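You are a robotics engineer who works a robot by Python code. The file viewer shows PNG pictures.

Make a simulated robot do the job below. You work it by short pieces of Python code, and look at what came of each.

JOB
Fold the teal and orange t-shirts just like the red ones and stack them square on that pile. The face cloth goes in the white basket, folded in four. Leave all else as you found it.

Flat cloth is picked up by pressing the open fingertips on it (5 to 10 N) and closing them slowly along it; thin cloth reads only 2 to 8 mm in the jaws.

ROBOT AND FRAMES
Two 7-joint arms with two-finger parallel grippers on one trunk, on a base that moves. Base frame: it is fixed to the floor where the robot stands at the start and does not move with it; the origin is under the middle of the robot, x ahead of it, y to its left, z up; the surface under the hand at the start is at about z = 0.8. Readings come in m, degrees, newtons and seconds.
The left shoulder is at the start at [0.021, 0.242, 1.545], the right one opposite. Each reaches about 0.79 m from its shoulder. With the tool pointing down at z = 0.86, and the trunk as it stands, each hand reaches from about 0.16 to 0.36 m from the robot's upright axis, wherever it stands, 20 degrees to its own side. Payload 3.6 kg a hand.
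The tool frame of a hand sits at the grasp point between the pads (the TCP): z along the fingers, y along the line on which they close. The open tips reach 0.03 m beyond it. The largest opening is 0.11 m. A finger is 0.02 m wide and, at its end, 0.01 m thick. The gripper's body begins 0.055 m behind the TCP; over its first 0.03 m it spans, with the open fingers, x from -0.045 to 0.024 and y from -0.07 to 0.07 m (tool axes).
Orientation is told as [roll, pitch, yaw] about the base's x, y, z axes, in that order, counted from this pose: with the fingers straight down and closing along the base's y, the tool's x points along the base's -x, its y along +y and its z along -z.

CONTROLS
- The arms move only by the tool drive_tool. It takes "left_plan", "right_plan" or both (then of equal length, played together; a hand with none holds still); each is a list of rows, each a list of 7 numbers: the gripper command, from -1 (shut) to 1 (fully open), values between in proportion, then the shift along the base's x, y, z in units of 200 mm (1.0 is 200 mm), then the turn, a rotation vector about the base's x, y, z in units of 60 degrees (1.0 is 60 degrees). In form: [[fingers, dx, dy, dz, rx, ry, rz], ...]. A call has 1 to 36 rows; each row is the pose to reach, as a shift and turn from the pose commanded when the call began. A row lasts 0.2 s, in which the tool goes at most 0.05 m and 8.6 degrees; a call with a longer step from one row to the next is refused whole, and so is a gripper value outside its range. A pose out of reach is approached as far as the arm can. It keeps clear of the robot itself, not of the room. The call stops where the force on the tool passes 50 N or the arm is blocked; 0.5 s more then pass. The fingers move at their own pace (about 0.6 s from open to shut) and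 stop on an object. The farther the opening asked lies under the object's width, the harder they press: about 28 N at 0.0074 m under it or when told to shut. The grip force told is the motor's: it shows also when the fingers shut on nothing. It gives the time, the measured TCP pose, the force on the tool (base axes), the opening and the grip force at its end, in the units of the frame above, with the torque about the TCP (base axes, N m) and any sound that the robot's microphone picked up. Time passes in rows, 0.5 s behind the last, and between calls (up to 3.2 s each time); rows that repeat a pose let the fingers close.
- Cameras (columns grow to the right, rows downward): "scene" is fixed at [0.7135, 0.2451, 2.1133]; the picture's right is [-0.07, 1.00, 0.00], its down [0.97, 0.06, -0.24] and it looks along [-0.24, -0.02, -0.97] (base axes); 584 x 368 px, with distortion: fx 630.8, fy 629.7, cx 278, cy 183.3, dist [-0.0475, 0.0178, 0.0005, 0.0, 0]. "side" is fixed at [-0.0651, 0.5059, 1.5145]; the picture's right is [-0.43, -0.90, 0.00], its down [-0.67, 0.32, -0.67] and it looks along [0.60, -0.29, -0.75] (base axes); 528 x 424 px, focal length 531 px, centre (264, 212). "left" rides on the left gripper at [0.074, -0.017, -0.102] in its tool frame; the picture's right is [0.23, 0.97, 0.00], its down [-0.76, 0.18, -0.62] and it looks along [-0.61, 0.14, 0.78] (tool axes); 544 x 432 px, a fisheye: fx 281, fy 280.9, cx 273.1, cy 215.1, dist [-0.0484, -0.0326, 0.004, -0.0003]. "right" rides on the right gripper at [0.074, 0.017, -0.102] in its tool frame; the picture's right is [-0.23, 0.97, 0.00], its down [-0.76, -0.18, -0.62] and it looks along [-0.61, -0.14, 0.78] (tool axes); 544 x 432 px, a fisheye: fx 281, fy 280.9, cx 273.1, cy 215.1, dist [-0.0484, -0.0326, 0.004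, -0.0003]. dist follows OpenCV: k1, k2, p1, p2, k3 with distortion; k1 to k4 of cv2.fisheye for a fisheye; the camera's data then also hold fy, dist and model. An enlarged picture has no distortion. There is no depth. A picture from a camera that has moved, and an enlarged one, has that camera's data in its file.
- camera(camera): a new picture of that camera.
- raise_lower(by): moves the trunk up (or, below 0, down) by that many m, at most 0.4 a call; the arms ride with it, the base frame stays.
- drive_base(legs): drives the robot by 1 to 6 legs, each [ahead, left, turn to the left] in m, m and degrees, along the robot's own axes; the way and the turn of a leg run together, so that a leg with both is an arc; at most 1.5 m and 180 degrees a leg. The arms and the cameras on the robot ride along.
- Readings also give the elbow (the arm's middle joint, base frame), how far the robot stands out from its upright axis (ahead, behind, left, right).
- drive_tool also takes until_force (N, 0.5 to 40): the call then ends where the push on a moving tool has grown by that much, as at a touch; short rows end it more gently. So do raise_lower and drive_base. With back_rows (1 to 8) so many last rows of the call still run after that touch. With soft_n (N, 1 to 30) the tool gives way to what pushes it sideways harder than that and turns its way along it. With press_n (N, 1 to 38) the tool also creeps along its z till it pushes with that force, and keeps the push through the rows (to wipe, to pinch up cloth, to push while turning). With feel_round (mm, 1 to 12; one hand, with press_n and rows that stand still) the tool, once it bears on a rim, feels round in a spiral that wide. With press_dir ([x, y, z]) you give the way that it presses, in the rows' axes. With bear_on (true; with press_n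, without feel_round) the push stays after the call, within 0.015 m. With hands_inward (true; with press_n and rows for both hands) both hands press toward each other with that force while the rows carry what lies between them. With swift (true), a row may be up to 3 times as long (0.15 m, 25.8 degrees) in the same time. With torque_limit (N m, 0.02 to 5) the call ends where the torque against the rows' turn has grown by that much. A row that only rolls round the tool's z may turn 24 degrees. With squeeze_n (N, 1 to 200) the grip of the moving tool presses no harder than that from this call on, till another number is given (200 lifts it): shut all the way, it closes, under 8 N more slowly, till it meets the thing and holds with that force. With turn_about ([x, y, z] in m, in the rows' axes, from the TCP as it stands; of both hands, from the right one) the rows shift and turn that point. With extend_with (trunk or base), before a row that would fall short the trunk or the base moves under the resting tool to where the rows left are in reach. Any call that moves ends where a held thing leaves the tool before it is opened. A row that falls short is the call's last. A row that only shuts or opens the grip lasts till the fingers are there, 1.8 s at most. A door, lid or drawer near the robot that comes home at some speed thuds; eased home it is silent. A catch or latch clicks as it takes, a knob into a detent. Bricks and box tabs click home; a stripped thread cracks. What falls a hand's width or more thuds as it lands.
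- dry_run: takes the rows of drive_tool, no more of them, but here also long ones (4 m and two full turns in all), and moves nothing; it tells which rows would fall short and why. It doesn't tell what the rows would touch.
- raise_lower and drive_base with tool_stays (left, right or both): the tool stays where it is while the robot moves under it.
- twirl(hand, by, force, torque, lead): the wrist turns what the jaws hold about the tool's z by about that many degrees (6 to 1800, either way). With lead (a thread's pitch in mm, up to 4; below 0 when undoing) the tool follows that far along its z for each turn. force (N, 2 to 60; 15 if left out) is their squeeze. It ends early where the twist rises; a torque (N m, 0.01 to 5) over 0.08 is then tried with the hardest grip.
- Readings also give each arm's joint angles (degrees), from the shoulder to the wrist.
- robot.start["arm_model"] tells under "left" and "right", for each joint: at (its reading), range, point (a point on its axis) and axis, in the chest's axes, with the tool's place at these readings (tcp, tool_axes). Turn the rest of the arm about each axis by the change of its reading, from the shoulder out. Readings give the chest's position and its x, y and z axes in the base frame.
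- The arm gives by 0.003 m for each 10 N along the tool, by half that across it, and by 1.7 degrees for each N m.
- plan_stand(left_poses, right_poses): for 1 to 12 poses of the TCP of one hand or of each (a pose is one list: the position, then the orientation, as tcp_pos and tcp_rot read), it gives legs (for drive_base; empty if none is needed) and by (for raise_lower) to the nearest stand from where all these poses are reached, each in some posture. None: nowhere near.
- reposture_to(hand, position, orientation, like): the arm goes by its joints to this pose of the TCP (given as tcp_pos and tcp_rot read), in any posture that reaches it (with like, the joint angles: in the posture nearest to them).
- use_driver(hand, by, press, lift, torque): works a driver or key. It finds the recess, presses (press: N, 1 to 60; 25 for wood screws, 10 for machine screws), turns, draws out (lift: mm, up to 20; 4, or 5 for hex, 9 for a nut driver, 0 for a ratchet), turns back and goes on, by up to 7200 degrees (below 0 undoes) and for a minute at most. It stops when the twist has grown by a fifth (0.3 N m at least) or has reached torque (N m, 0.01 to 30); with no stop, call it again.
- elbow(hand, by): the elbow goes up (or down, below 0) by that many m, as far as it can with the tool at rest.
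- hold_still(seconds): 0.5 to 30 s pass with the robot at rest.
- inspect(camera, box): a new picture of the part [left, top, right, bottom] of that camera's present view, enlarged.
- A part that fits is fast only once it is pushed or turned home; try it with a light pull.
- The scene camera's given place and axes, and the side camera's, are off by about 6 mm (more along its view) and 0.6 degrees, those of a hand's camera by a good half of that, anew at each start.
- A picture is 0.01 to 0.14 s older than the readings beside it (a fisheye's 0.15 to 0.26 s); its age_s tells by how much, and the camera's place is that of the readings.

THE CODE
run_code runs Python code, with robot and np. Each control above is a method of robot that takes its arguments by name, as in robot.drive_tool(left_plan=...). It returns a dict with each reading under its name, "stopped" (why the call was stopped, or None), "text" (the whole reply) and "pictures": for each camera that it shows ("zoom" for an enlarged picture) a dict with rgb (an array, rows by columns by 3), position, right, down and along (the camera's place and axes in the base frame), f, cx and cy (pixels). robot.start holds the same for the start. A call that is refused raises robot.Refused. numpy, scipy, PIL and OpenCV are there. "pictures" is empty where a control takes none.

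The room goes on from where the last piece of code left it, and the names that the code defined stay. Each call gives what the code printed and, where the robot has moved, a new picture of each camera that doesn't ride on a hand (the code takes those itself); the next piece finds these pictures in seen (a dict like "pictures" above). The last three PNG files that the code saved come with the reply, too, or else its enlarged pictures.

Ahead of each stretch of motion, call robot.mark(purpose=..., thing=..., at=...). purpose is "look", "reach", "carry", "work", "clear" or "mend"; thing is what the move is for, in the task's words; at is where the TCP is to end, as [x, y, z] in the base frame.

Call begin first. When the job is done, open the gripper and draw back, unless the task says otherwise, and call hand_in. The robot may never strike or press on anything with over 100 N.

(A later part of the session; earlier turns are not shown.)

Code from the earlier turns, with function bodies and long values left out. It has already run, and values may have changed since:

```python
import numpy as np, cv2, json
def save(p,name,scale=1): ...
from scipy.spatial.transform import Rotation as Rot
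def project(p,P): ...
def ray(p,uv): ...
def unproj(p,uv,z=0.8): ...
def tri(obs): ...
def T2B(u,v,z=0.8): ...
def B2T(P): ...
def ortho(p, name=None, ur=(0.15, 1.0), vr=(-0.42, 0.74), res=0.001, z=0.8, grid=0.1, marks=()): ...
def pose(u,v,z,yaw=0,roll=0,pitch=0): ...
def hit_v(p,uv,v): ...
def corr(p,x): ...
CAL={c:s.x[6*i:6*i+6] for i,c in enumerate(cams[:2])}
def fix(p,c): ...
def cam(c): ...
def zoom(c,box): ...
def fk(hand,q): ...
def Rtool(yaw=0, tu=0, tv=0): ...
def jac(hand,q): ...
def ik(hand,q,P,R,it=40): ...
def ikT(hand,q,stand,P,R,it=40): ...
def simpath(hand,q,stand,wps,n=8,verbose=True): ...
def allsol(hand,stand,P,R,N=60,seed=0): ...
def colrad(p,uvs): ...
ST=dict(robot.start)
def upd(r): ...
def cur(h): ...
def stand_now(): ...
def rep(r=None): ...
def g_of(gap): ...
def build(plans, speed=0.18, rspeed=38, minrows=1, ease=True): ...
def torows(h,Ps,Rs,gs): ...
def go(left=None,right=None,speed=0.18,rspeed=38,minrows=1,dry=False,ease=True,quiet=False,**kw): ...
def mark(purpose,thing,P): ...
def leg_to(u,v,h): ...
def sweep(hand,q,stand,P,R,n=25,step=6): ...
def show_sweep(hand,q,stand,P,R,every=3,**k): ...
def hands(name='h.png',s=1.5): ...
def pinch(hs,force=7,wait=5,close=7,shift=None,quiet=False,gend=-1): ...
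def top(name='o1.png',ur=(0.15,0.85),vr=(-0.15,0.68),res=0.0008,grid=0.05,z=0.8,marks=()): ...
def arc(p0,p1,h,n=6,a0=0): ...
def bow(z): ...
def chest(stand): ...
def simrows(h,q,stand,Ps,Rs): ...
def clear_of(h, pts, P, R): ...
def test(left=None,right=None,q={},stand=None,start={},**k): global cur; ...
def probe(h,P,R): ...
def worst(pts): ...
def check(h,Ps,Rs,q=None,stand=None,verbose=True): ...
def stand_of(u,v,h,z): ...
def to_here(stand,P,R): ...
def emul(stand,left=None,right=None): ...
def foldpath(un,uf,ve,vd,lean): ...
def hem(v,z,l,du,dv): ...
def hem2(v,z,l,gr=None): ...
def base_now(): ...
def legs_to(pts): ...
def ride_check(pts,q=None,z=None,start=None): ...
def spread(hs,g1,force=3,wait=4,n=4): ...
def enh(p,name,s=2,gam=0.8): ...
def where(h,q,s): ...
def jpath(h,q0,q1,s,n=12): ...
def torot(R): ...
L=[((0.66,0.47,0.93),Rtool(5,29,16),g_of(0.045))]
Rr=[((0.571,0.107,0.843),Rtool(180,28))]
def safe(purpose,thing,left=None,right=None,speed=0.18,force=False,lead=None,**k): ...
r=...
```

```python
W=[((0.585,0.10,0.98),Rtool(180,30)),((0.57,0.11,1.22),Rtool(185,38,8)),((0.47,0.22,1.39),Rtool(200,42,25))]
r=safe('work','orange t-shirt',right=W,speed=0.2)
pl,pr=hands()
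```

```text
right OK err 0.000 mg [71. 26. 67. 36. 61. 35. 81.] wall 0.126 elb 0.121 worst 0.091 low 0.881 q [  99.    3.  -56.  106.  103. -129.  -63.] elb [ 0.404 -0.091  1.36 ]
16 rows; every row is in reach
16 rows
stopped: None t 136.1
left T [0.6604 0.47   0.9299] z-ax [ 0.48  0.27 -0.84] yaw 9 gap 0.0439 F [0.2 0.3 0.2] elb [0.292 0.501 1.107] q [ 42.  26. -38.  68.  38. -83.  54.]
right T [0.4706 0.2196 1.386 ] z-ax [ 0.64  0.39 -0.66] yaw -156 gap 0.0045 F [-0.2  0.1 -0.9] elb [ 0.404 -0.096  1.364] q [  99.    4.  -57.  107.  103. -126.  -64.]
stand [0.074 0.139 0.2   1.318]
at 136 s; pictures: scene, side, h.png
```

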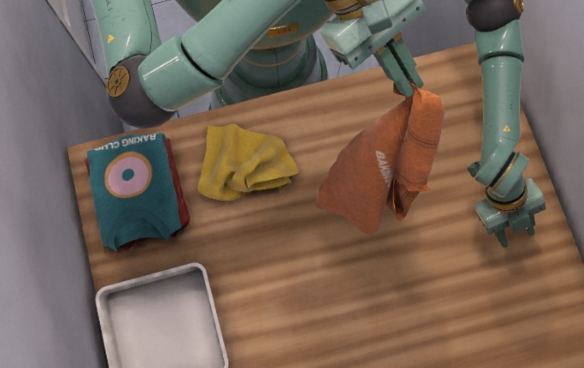

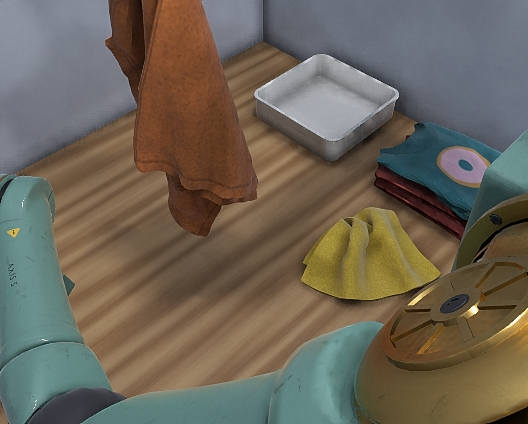

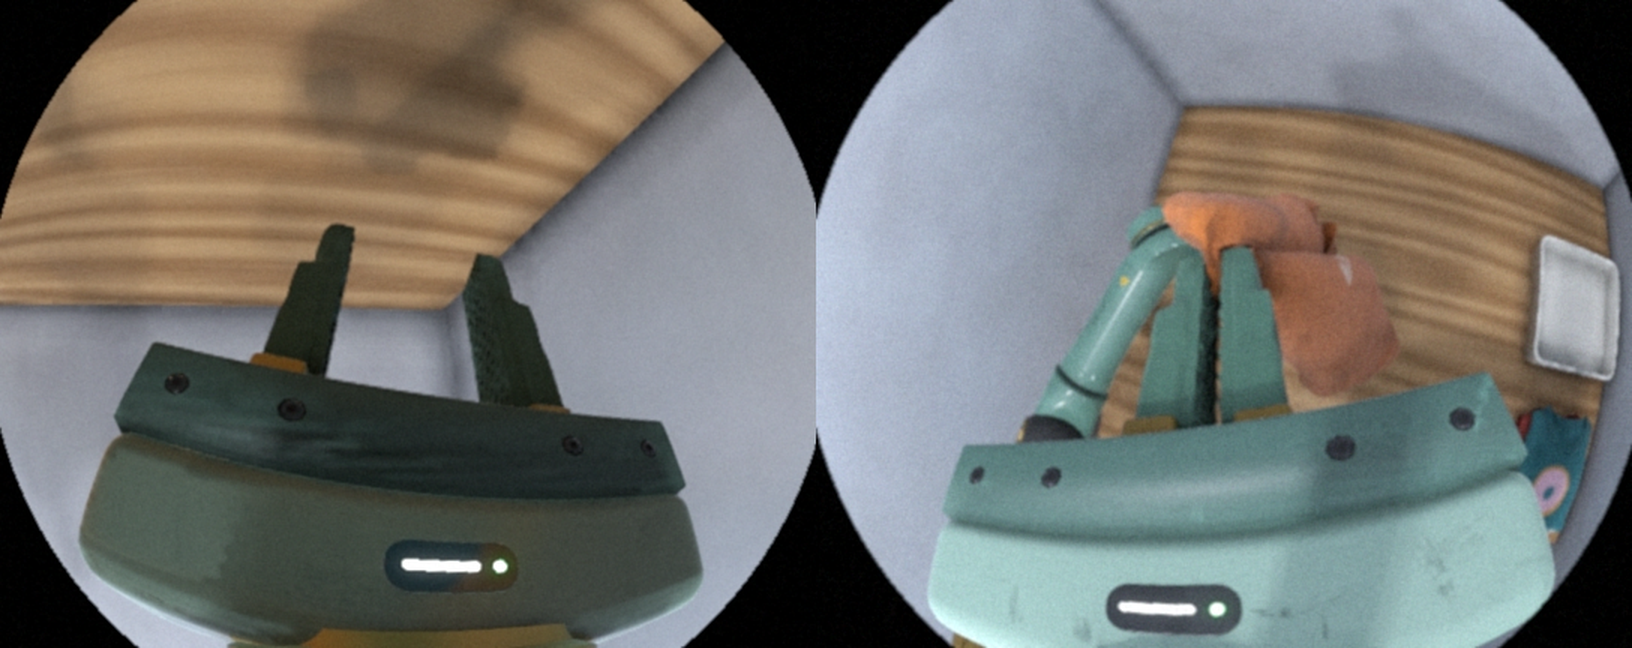

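```python
zs=zoom('scene',[305,80,455,245]);zd=zoom('side',[95,60,275,250])
enh(zs,'z1.png',2);enh(zd,'z2.png',2);print(robot.camera(camera='right').get('right_finger_gap'))
```

```text
None
at 141 s; pictures: z1.png, z2.png
```

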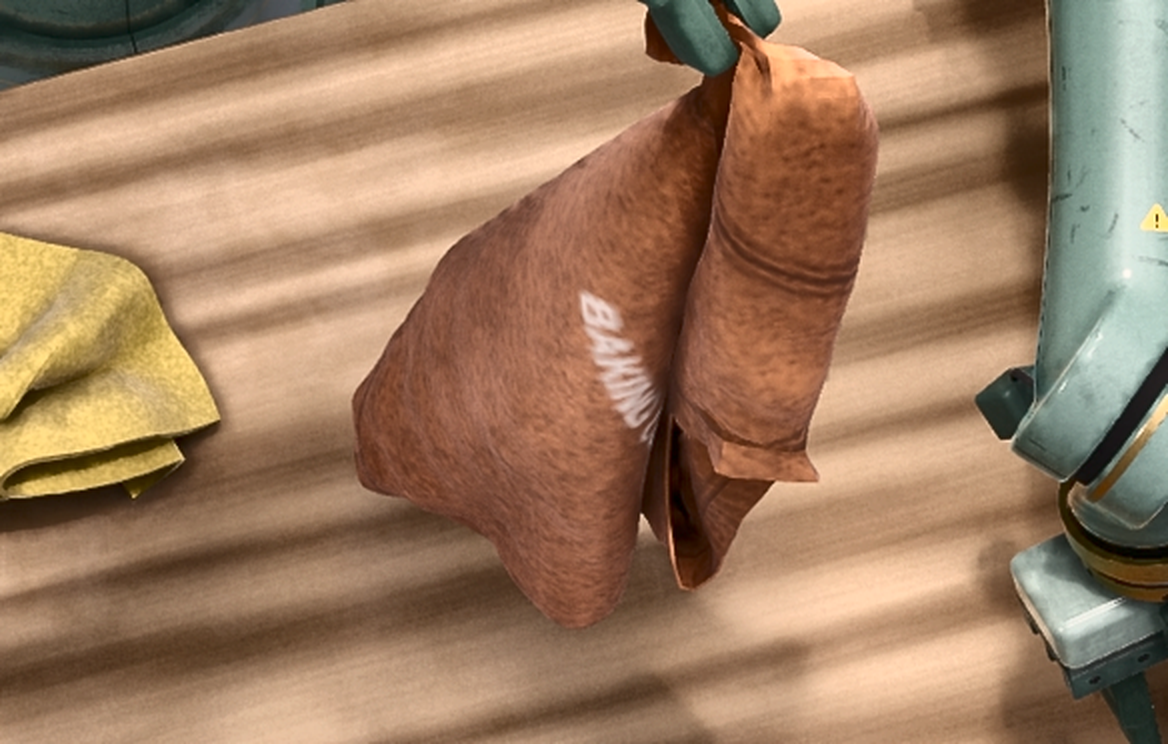

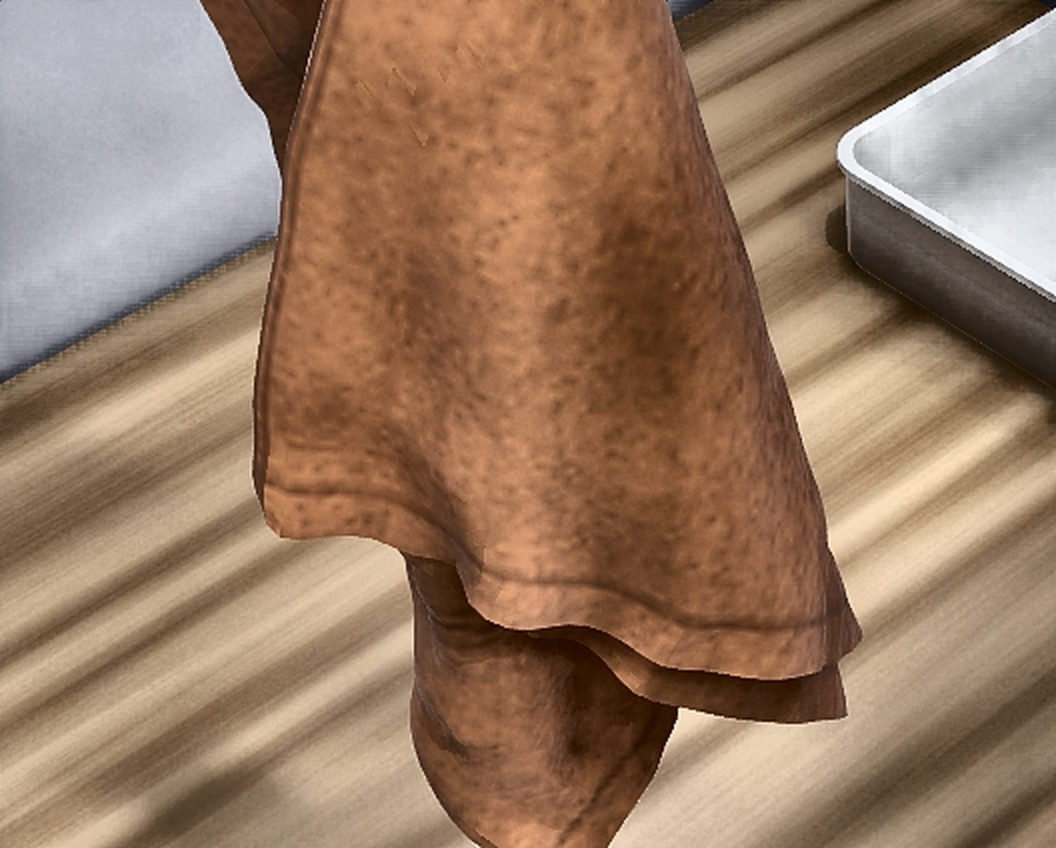

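```python
print(B2T(unproj(zd,[(137,267)],1.03)))
W=[((0.53,0.27,1.375),Rtool(200,42,25)),((0.54,0.255,1.31),Rtool(198,40,24)),((0.555,0.12,1.155),Rtool(190,36,14)),((0.565,-0.03,0.99),Rtool(180,32,4))]
r=safe('work','orange t-shirt',right=W,speed=0.17)
pl,pr=hands();q=top(ur=(0.3,0.82),vr=(-0.15,0.5),res=0.0006);enh(zoom('side',[100,100,330,310]),'z2.png',2)
```

```text
[[0.583 0.281 1.03 ]]
right OK err 0.000 mg [72. 16. 84. 33. 66. 39. 78.] wall 0.022 elb 0.017 worst 0.002 low 1.008 q [ 49.  38. -63. 105.  57. -89. -94.] elb [ 0.29  -0.273  1.141]
17 rows; every row is in reach
17 rows
stopped: None t 145.5
left T [0.6601 0.4699 0.93  ] z-ax [ 0.48  0.27 -0.84] yaw 9 gap 0.0439 F [0.6 0.8 0.2] elb [0.292 0.501 1.109] q [ 42.  26. -38.  68.  38. -82.  54.]
right T [ 0.5642 -0.0301  0.9899] z-ax [ 0.53  0.07 -0.84] yaw -179 gap 0.0045 F [-0.1  0.3 -0.2] elb [ 0.29  -0.276  1.146] q [ 49.  39. -64. 106.  57. -88. -93.]
stand [0.073 0.139 0.3   1.319]
at 146 s; pictures: scene, side, h.png, o1.png, z2.png
```

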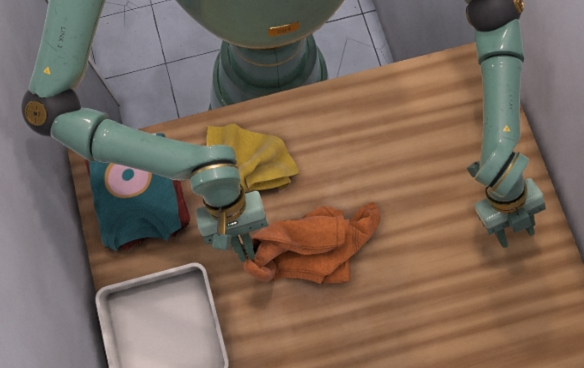

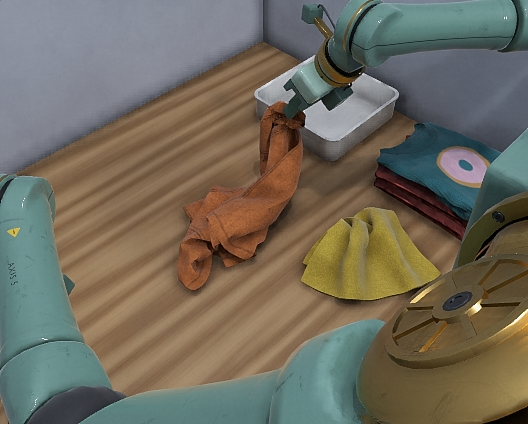

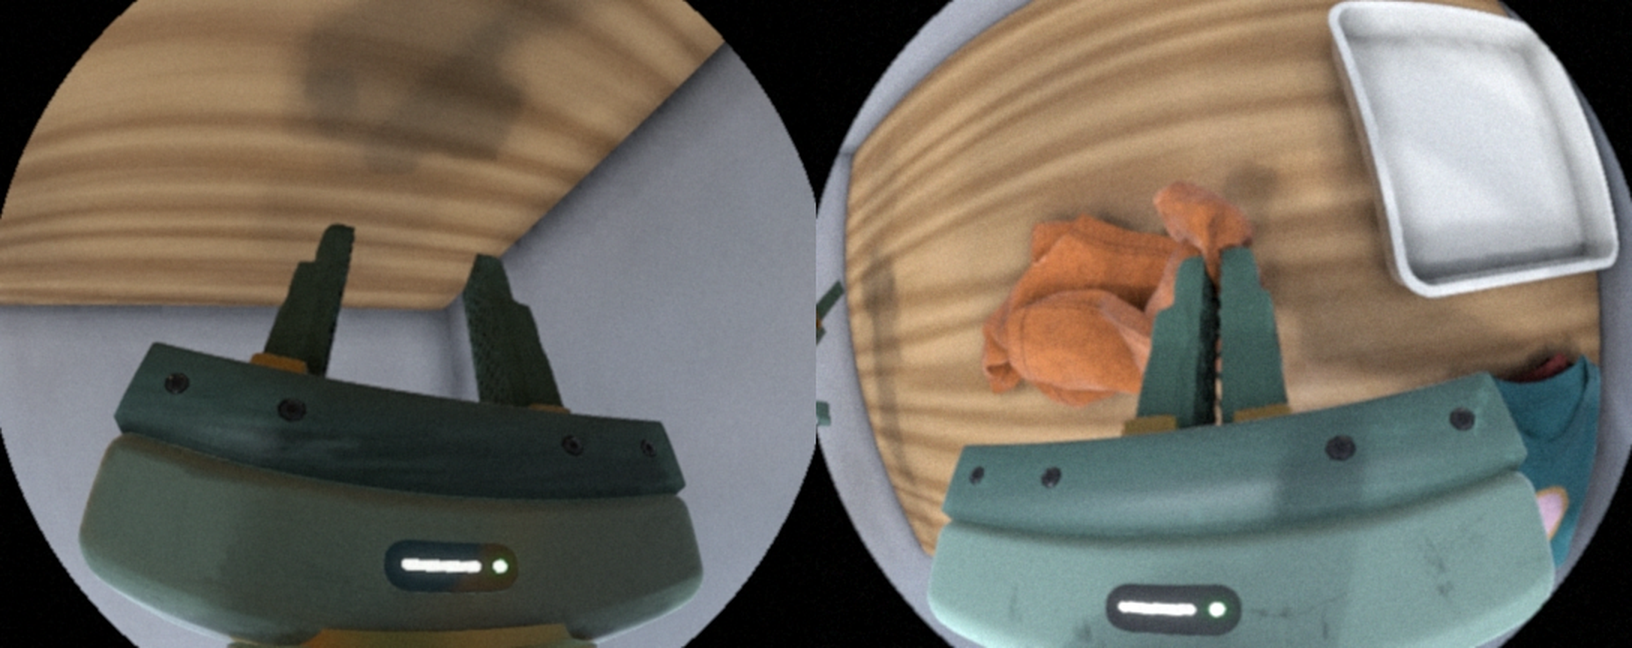

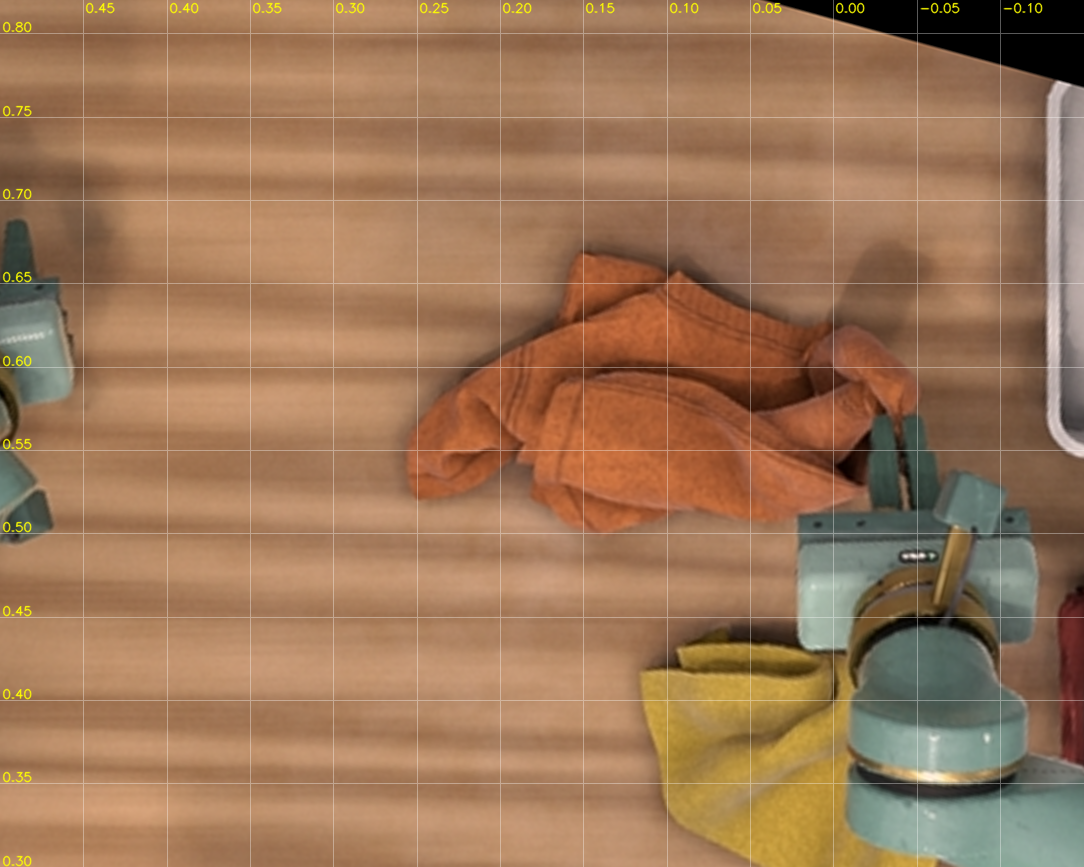

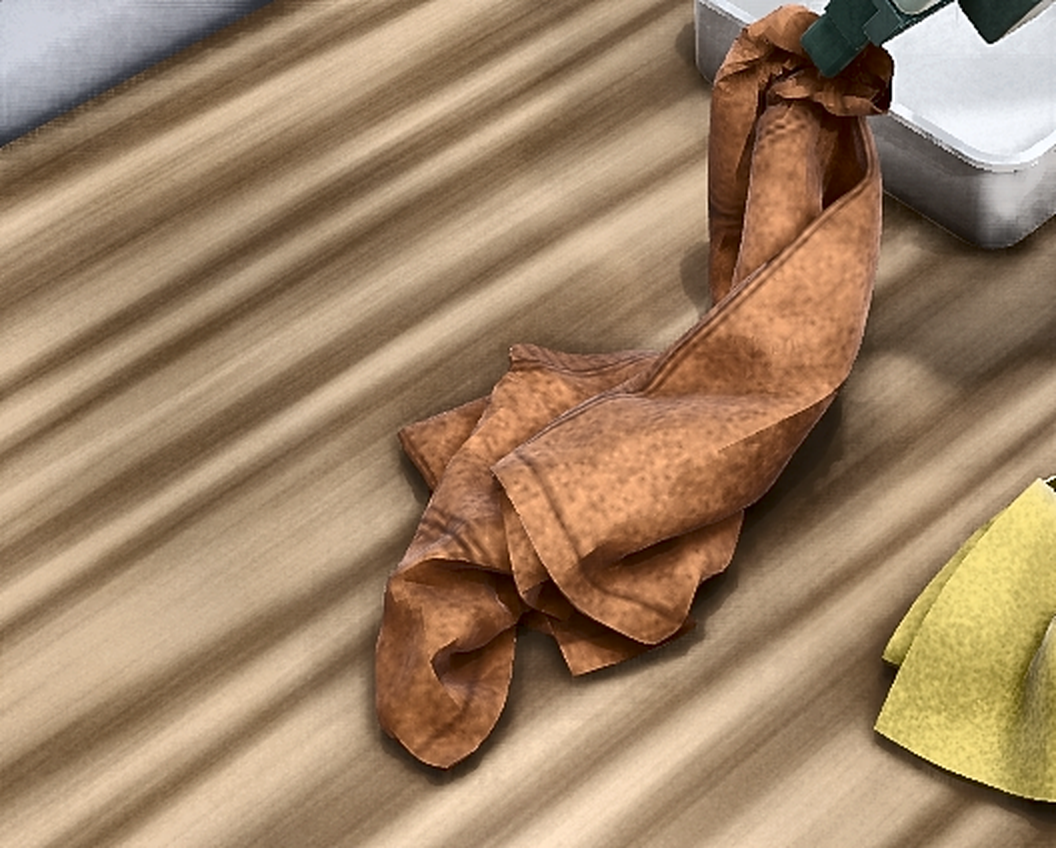

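```python
W=[((0.61,-0.045,0.93),Rtool(180,32,0)),((0.625,-0.05,0.875),Rtool(180,33,-3)),((0.622,-0.05,0.877),None,g_of(0.04)),((0.585,-0.02,0.94),Rtool(180,28,0)),((0.555,0.10,0.96),Rtool(180,22,5))]
r=safe('work','orange t-shirt',right=W,speed=[0.15,0.12,0.01,0.15,0.18])
pl,pr=hands();q=top(ur=(0.42,0.76),vr=(-0.12,0.32),res=0.0004);zd=zoom('side',[150,150,310,300]);enh(zd,'z2.png',2)
```

```text
right OK err 0.000 mg [114.  39.  78.  43. 102.  66.  66.] wall 0.026 elb 0.021 worst 0.008 low 0.894 q [ 52.  16. -67.  89.  62. -98. -87.] elb [ 0.331 -0.161  1.121]
13 rows; every row is in reach
13 rows
stopped: None t 148.6
left T [0.6603 0.4701 0.9298] z-ax [ 0.48  0.27 -0.84] yaw 9 gap 0.0439 F [0.8 0.5 0. ] elb [0.292 0.501 1.109] q [ 42.  26. -38.  68.  38. -82.  54.]
right T [0.5555 0.1007 0.9608] z-ax [ 0.37  0.08 -0.92] yaw -179 gap 0.0398 F [ 0.1  0.2 -0.3] elb [ 0.334 -0.161  1.126] q [ 52.  16. -68.  89.  63. -99. -86.]
stand [0.074 0.139 0.2   1.319]
at 149 s; pictures: scene, side, h.png, o1.png, z2.png
```

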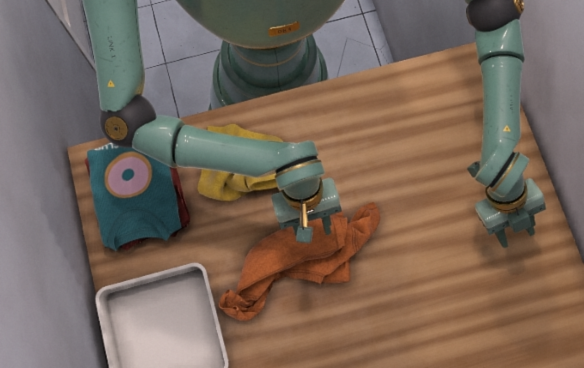

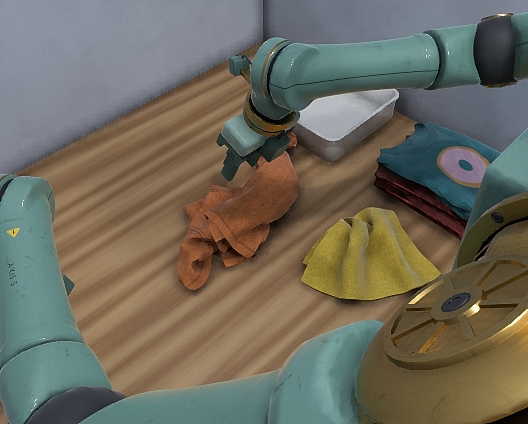

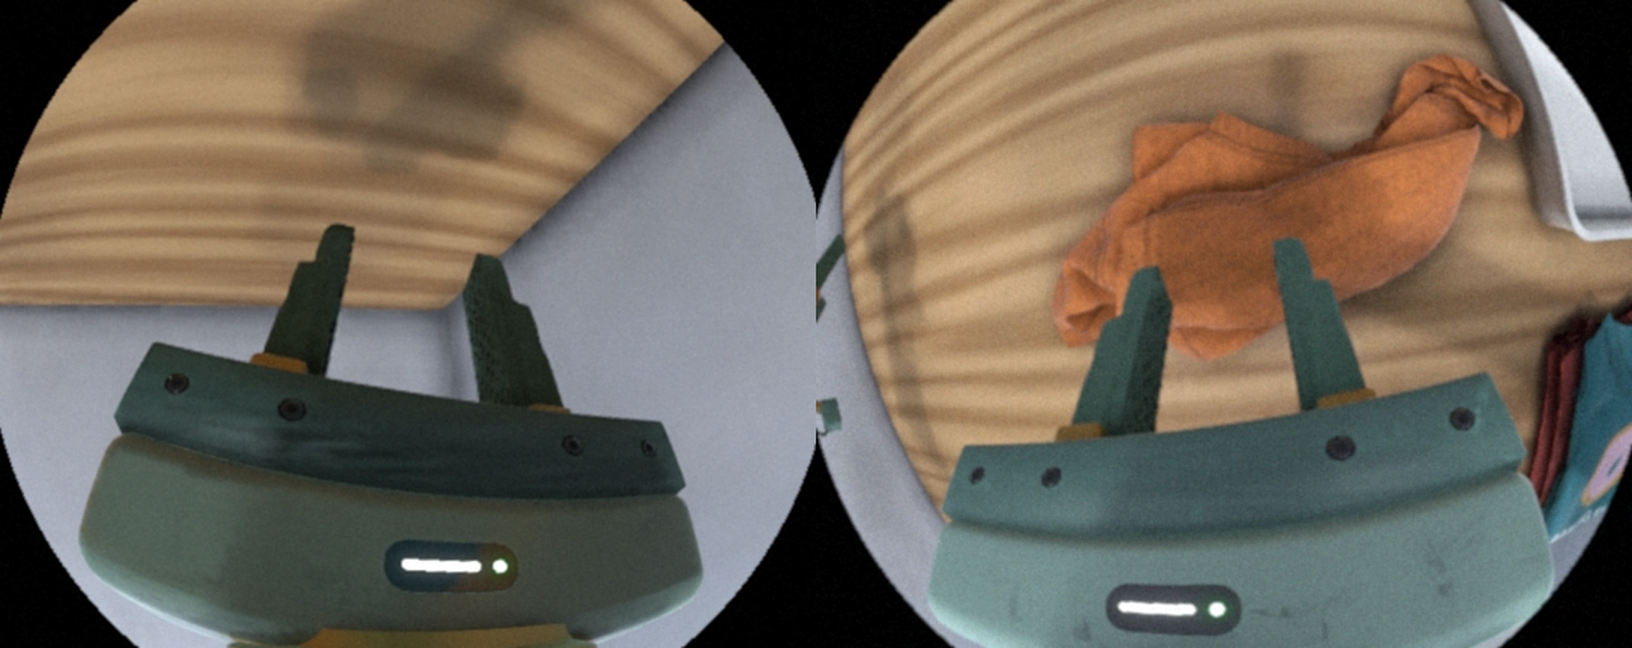

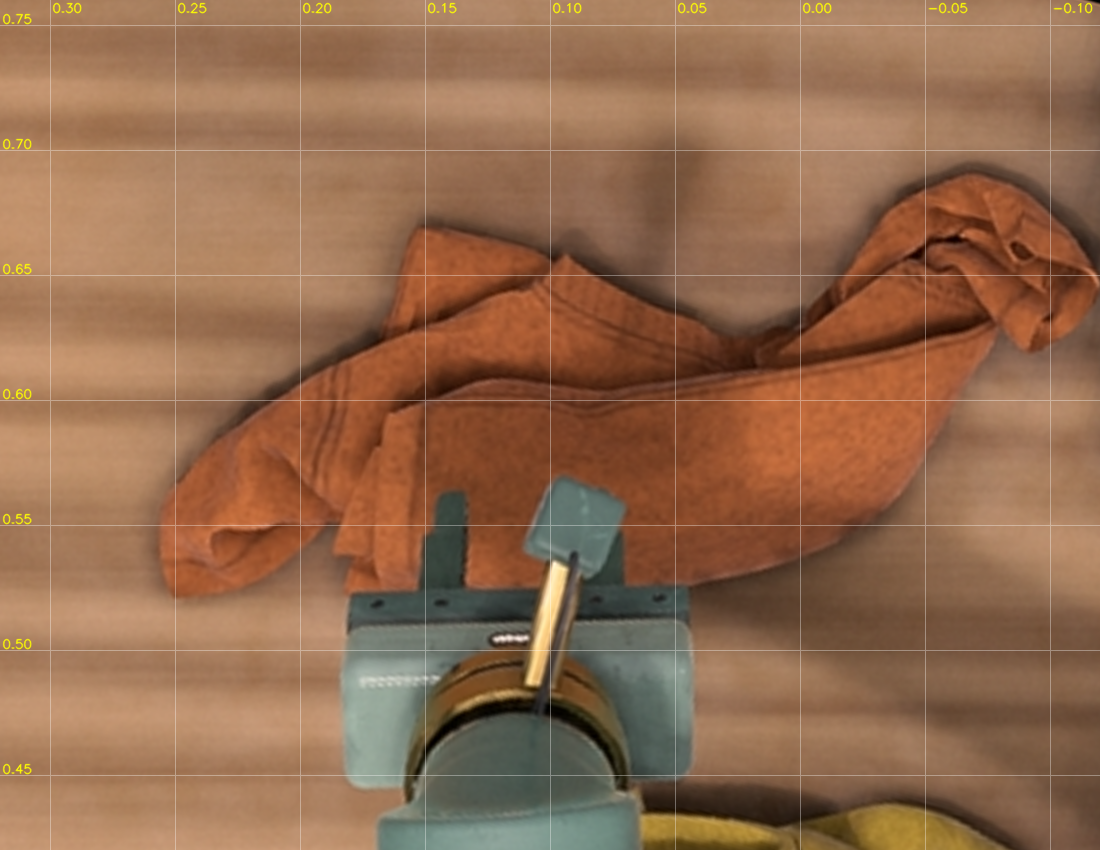

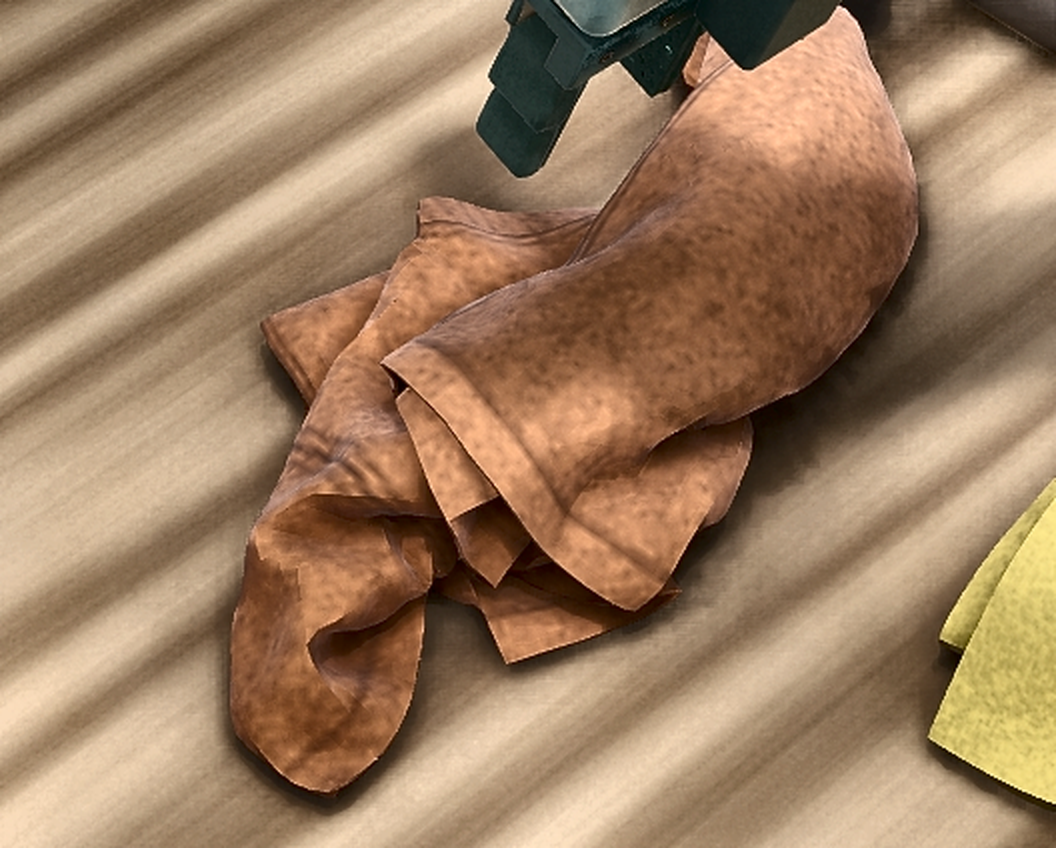

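```python
def tri_o(q,uv,others,z=0.8):
    X,e=tri([(q,project(q,T2B(uv[0],uv[1],z)))]+others);return B2T(X),e
print('top corner',tri_o(q,(0.594,0.166),[(zd,(191,180))]))
print('neck pt',tri_o(q,(0.658,0.093),[(zd,(211,99))]))
print('far corner',tri_o(q,(0.669,0.153),[(zd,(131,162))]))
print('shoulder seam',tri_o(q,(0.612,0.188),[(zd,(148,216))]))
print('hem inner',tri_o(q,(0.581,0.169),[(zd,(198,198))]))
zr=zoom('right',[170,60,330,230]);enh(zr,'z1.png',2)
```

```text
top corner (array([0.6001, 0.1585, 0.8523]), [0.0006, 0.0006])
neck pt (array([0.6605, 0.0911, 0.8286]), [0.0005, 0.0005])
far corner (array([0.6699, 0.1522, 0.8089]), [0.0004, 0.0004])
shoulder seam (array([0.6145, 0.183 , 0.8279]), [0.0009, 0.0009])
hem inner (array([0.5878, 0.1625, 0.8496]), [0.0004, 0.0004])
at 149 s; pictures: z1.png
```

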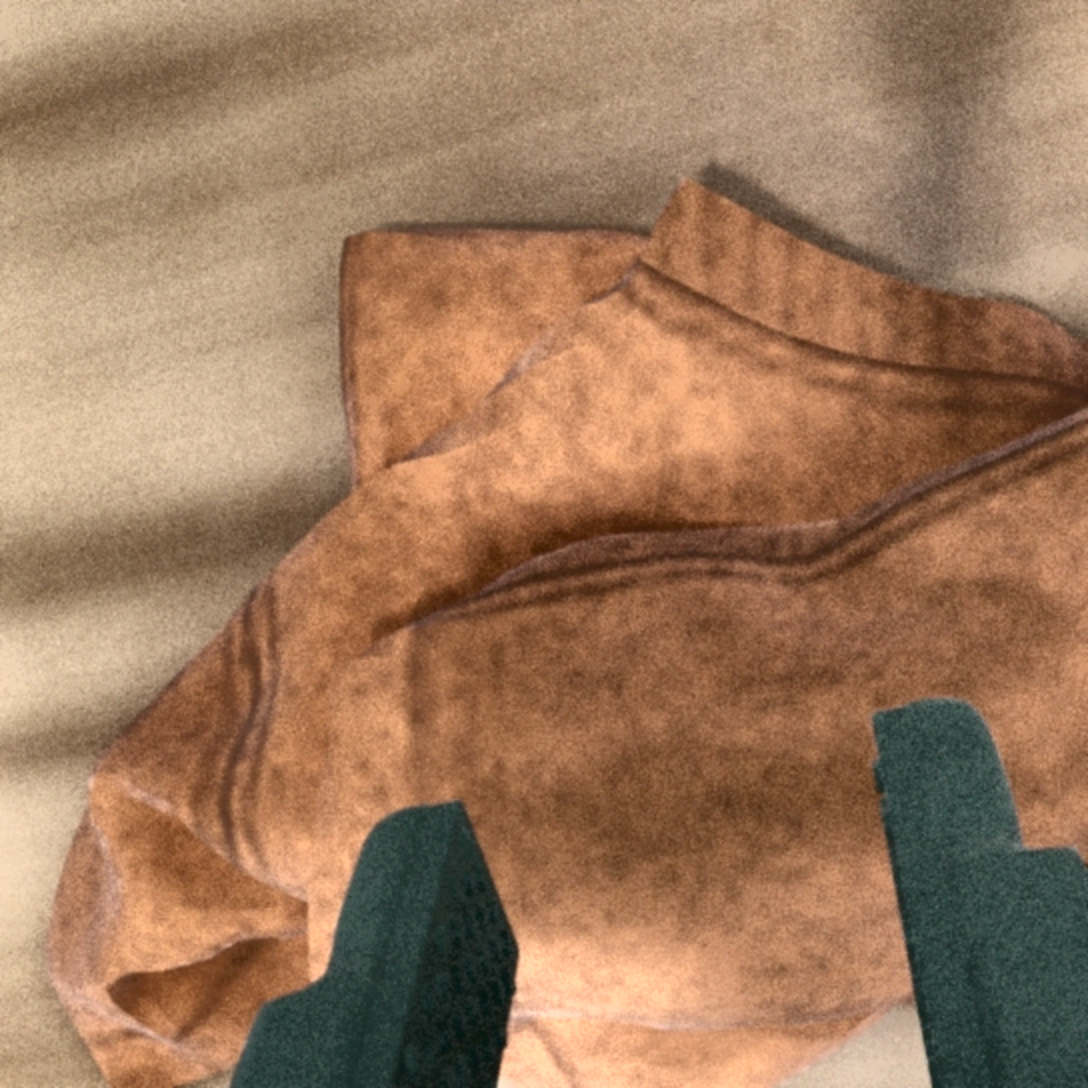

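```python
z3=zoom('side',[200,218,288,282]);enh(z3,'z1.png',2.2)
z4=zoom('side',[170,180,250,245]);enh(z4,'z2.png',2)
print(B2T(unproj(zd,[(253,331),(340,296),(248,292)],0.803)))
```

```text
[[0.5215 0.1835 0.803 ]
 [0.5039 0.1301 0.803 ]
 [0.5446 0.1665 0.803 ]]
at 149 s; pictures: z1.png, z2.png
```

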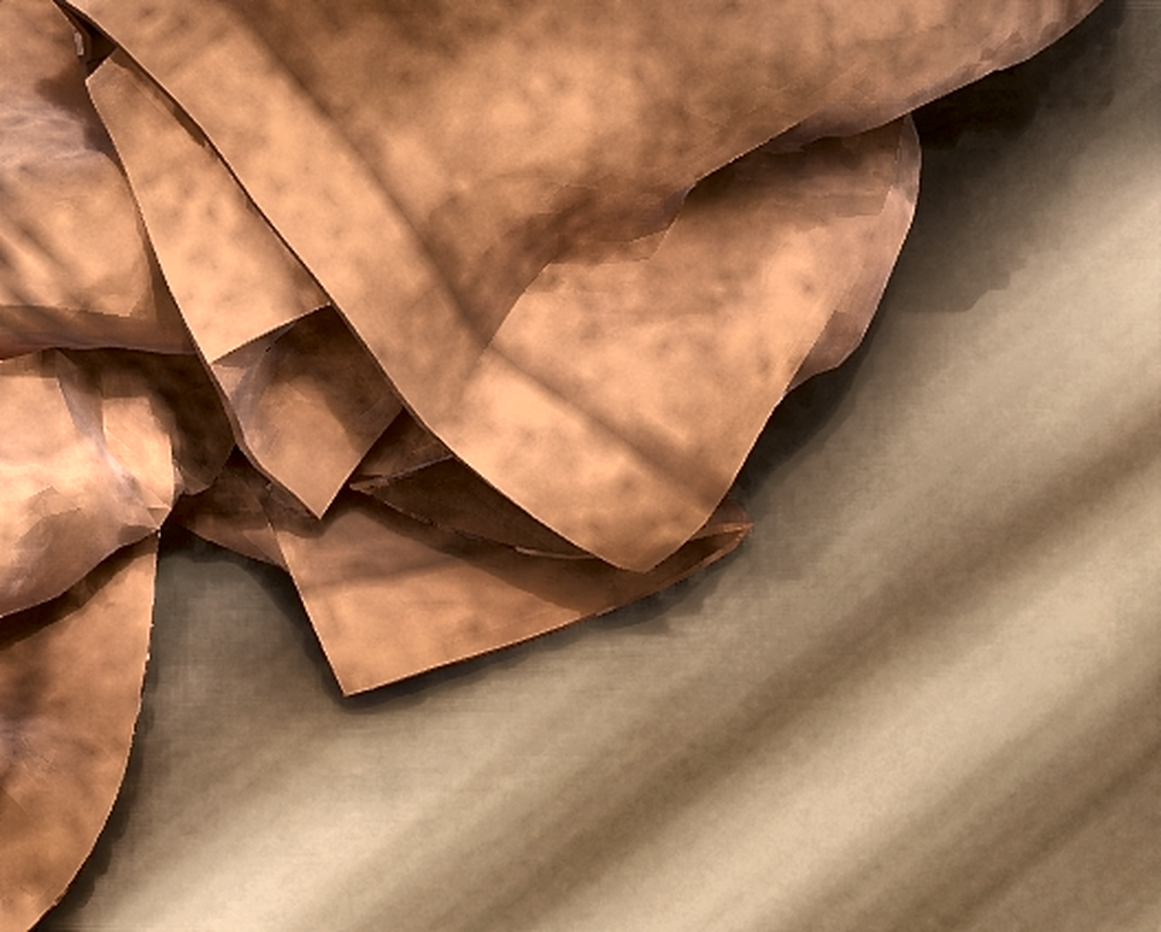

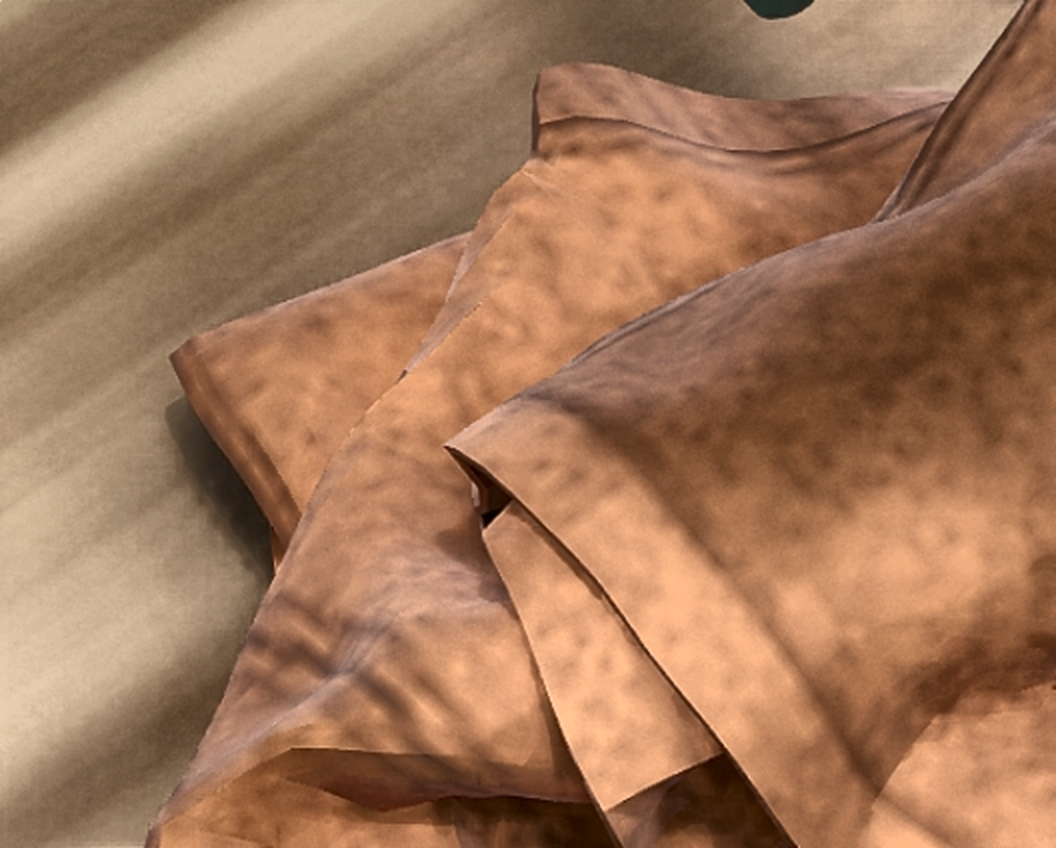

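```python
def toolpt(h,x,y,z):
    P,R=cur(h);p=P+R@np.array([x,y,z]);return T2B(*p)
out=[]
for h in('left','right'):
    z=robot.inspect(camera=h,box=[190,130,350,250])['pictures']['zoom'];im=cv2.resize(z['rgb'],None,fx=1.5,fy=1.5,interpolation=cv2.INTER_CUBIC);gp=ST[h+'_finger_gap']/2
    for sy in(1,-1):
        for x in(0.01,-0.01):
            a=(project(z,np.array([toolpt(h,x,sy*gp,0.03),toolpt(h,x,sy*gp,-0.02)]))*1.5).astype(int);cv2.line(im,tuple(a[0]),tuple(a[1]),(255,0,0) if x>0 else (255,255,0),1)
        a=(project(z,np.array([toolpt(h,0.01,sy*gp,0.03),toolpt(h,0.01,sy*(gp+0.01),0.03)]))*1.5).astype(int);cv2.line(im,tuple(a[0]),tuple(a[1]),(255,0,0),1)
    out.append(im);print(z['f'])
save(np.concatenate(out,1),'z1.png')
print('corner by right cam',B2T(unproj(zr,[(175,328)],0.852)))
```

```text
890.1
890.1
corner by right cam [[0.5842 0.1698 0.852 ]]
at 149 s; pictures: z1.png
```

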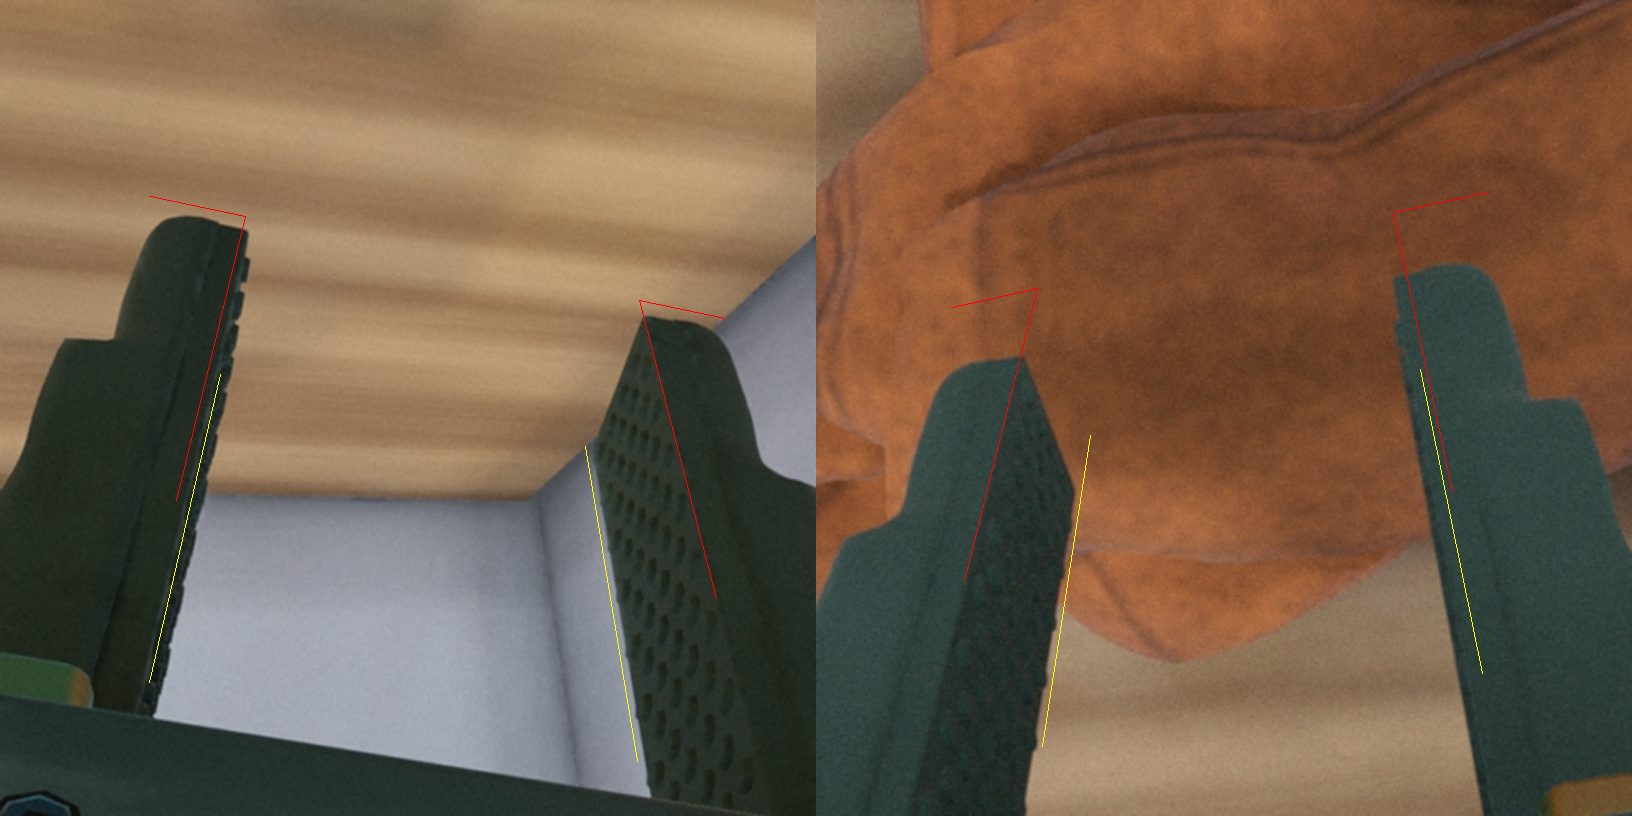

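```python
def fix(p,c):
    if c in CAL: return corr(p,CAL[c])
    q=dict(p)
    if c=='right': q['position']=p['position']-0.0055*p['down']+0.001*p['right']
    return q
def Rx(a): return Rot.from_euler('x',a,degrees=True).as_matrix()
def Ry(a): return Rot.from_euler('y',a,degrees=True).as_matrix()
def Rz(a): return Rot.from_euler('z',a,degrees=True).as_matrix()
def tip(P,R): return (np.array(P)-0.03*R[:,2],R)
Rs=Rx(-27)@Rtool(180,35)
mark('reach','orange t-shirt',tip((0.577,0.156,0.875),Rs)[0])
r=upd(robot.raise_lower(by=-0.05));rep(r)
r=safe('reach','orange t-shirt',right=[tip((0.577,0.158,0.88),Rs)+(g_of(0.05),)],speed=0.12)
zr=zoom('right',[180,100,360,260]);enh(zr,'z1.png',1.8);zd=zoom('side',[170,170,270,260]);enh(zd,'z2.png',2)
ortho(zr,'o2.png',ur=(0.52,0.66),vr=(0.09,0.23),res=0.00025,grid=0.01,z=0.852);
```

```text
stopped: None t 149.8
left T [0.6601 0.4704 0.8806] z-ax [ 0.48  0.27 -0.84] yaw 9 gap 0.0439 F [0.4 0.3 0.3] elb [0.283 0.454 1.021] q [ 36.  15. -15.  72.  25. -87.  40.]
right T [0.5555 0.1005 0.9109] z-ax [ 0.37  0.08 -0.92] yaw -179 gap 0.0398 F [ 0.   0.1 -0.1] elb [ 0.354 -0.172  1.09 ] q [ 58.  18. -74.  92.  66. -96. -82.]
stand [0.084 0.14  0.3   1.268]
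right OK err 0.000 mg [109.  15.  59.  54. 100.  45.  92.] wall 0.136 elb 0.131 worst 0.125 low 0.887 q [  61.   -8.  -88.   65.   56. -119.  -72.] elb [ 0.357 -0.028  1.097]
6 rows; every row is in reach
6 rows
stopped: None t 151.5
left T [0.6606 0.4701 0.8798] z-ax [ 0.48  0.27 -0.84] yaw 9 gap 0.0439 F [ 0.3 -0.  -0.1] elb [0.283 0.454 1.021] q [ 36.  15. -15.  72.  25. -87.  41.]
right T [0.56   0.1692 0.9017] z-ax [ 0.57 -0.37 -0.73] yaw 180 gap 0.0498 F [ 0.   0.1 -0.1] elb [ 0.357 -0.029  1.096] q [  61.   -8.  -88.   66.   56. -119.  -72.]
stand [0.084 0.14  0.2   1.268]
at 152 s; pictures: scene, side, z1.png, z2.png, o2.png
```

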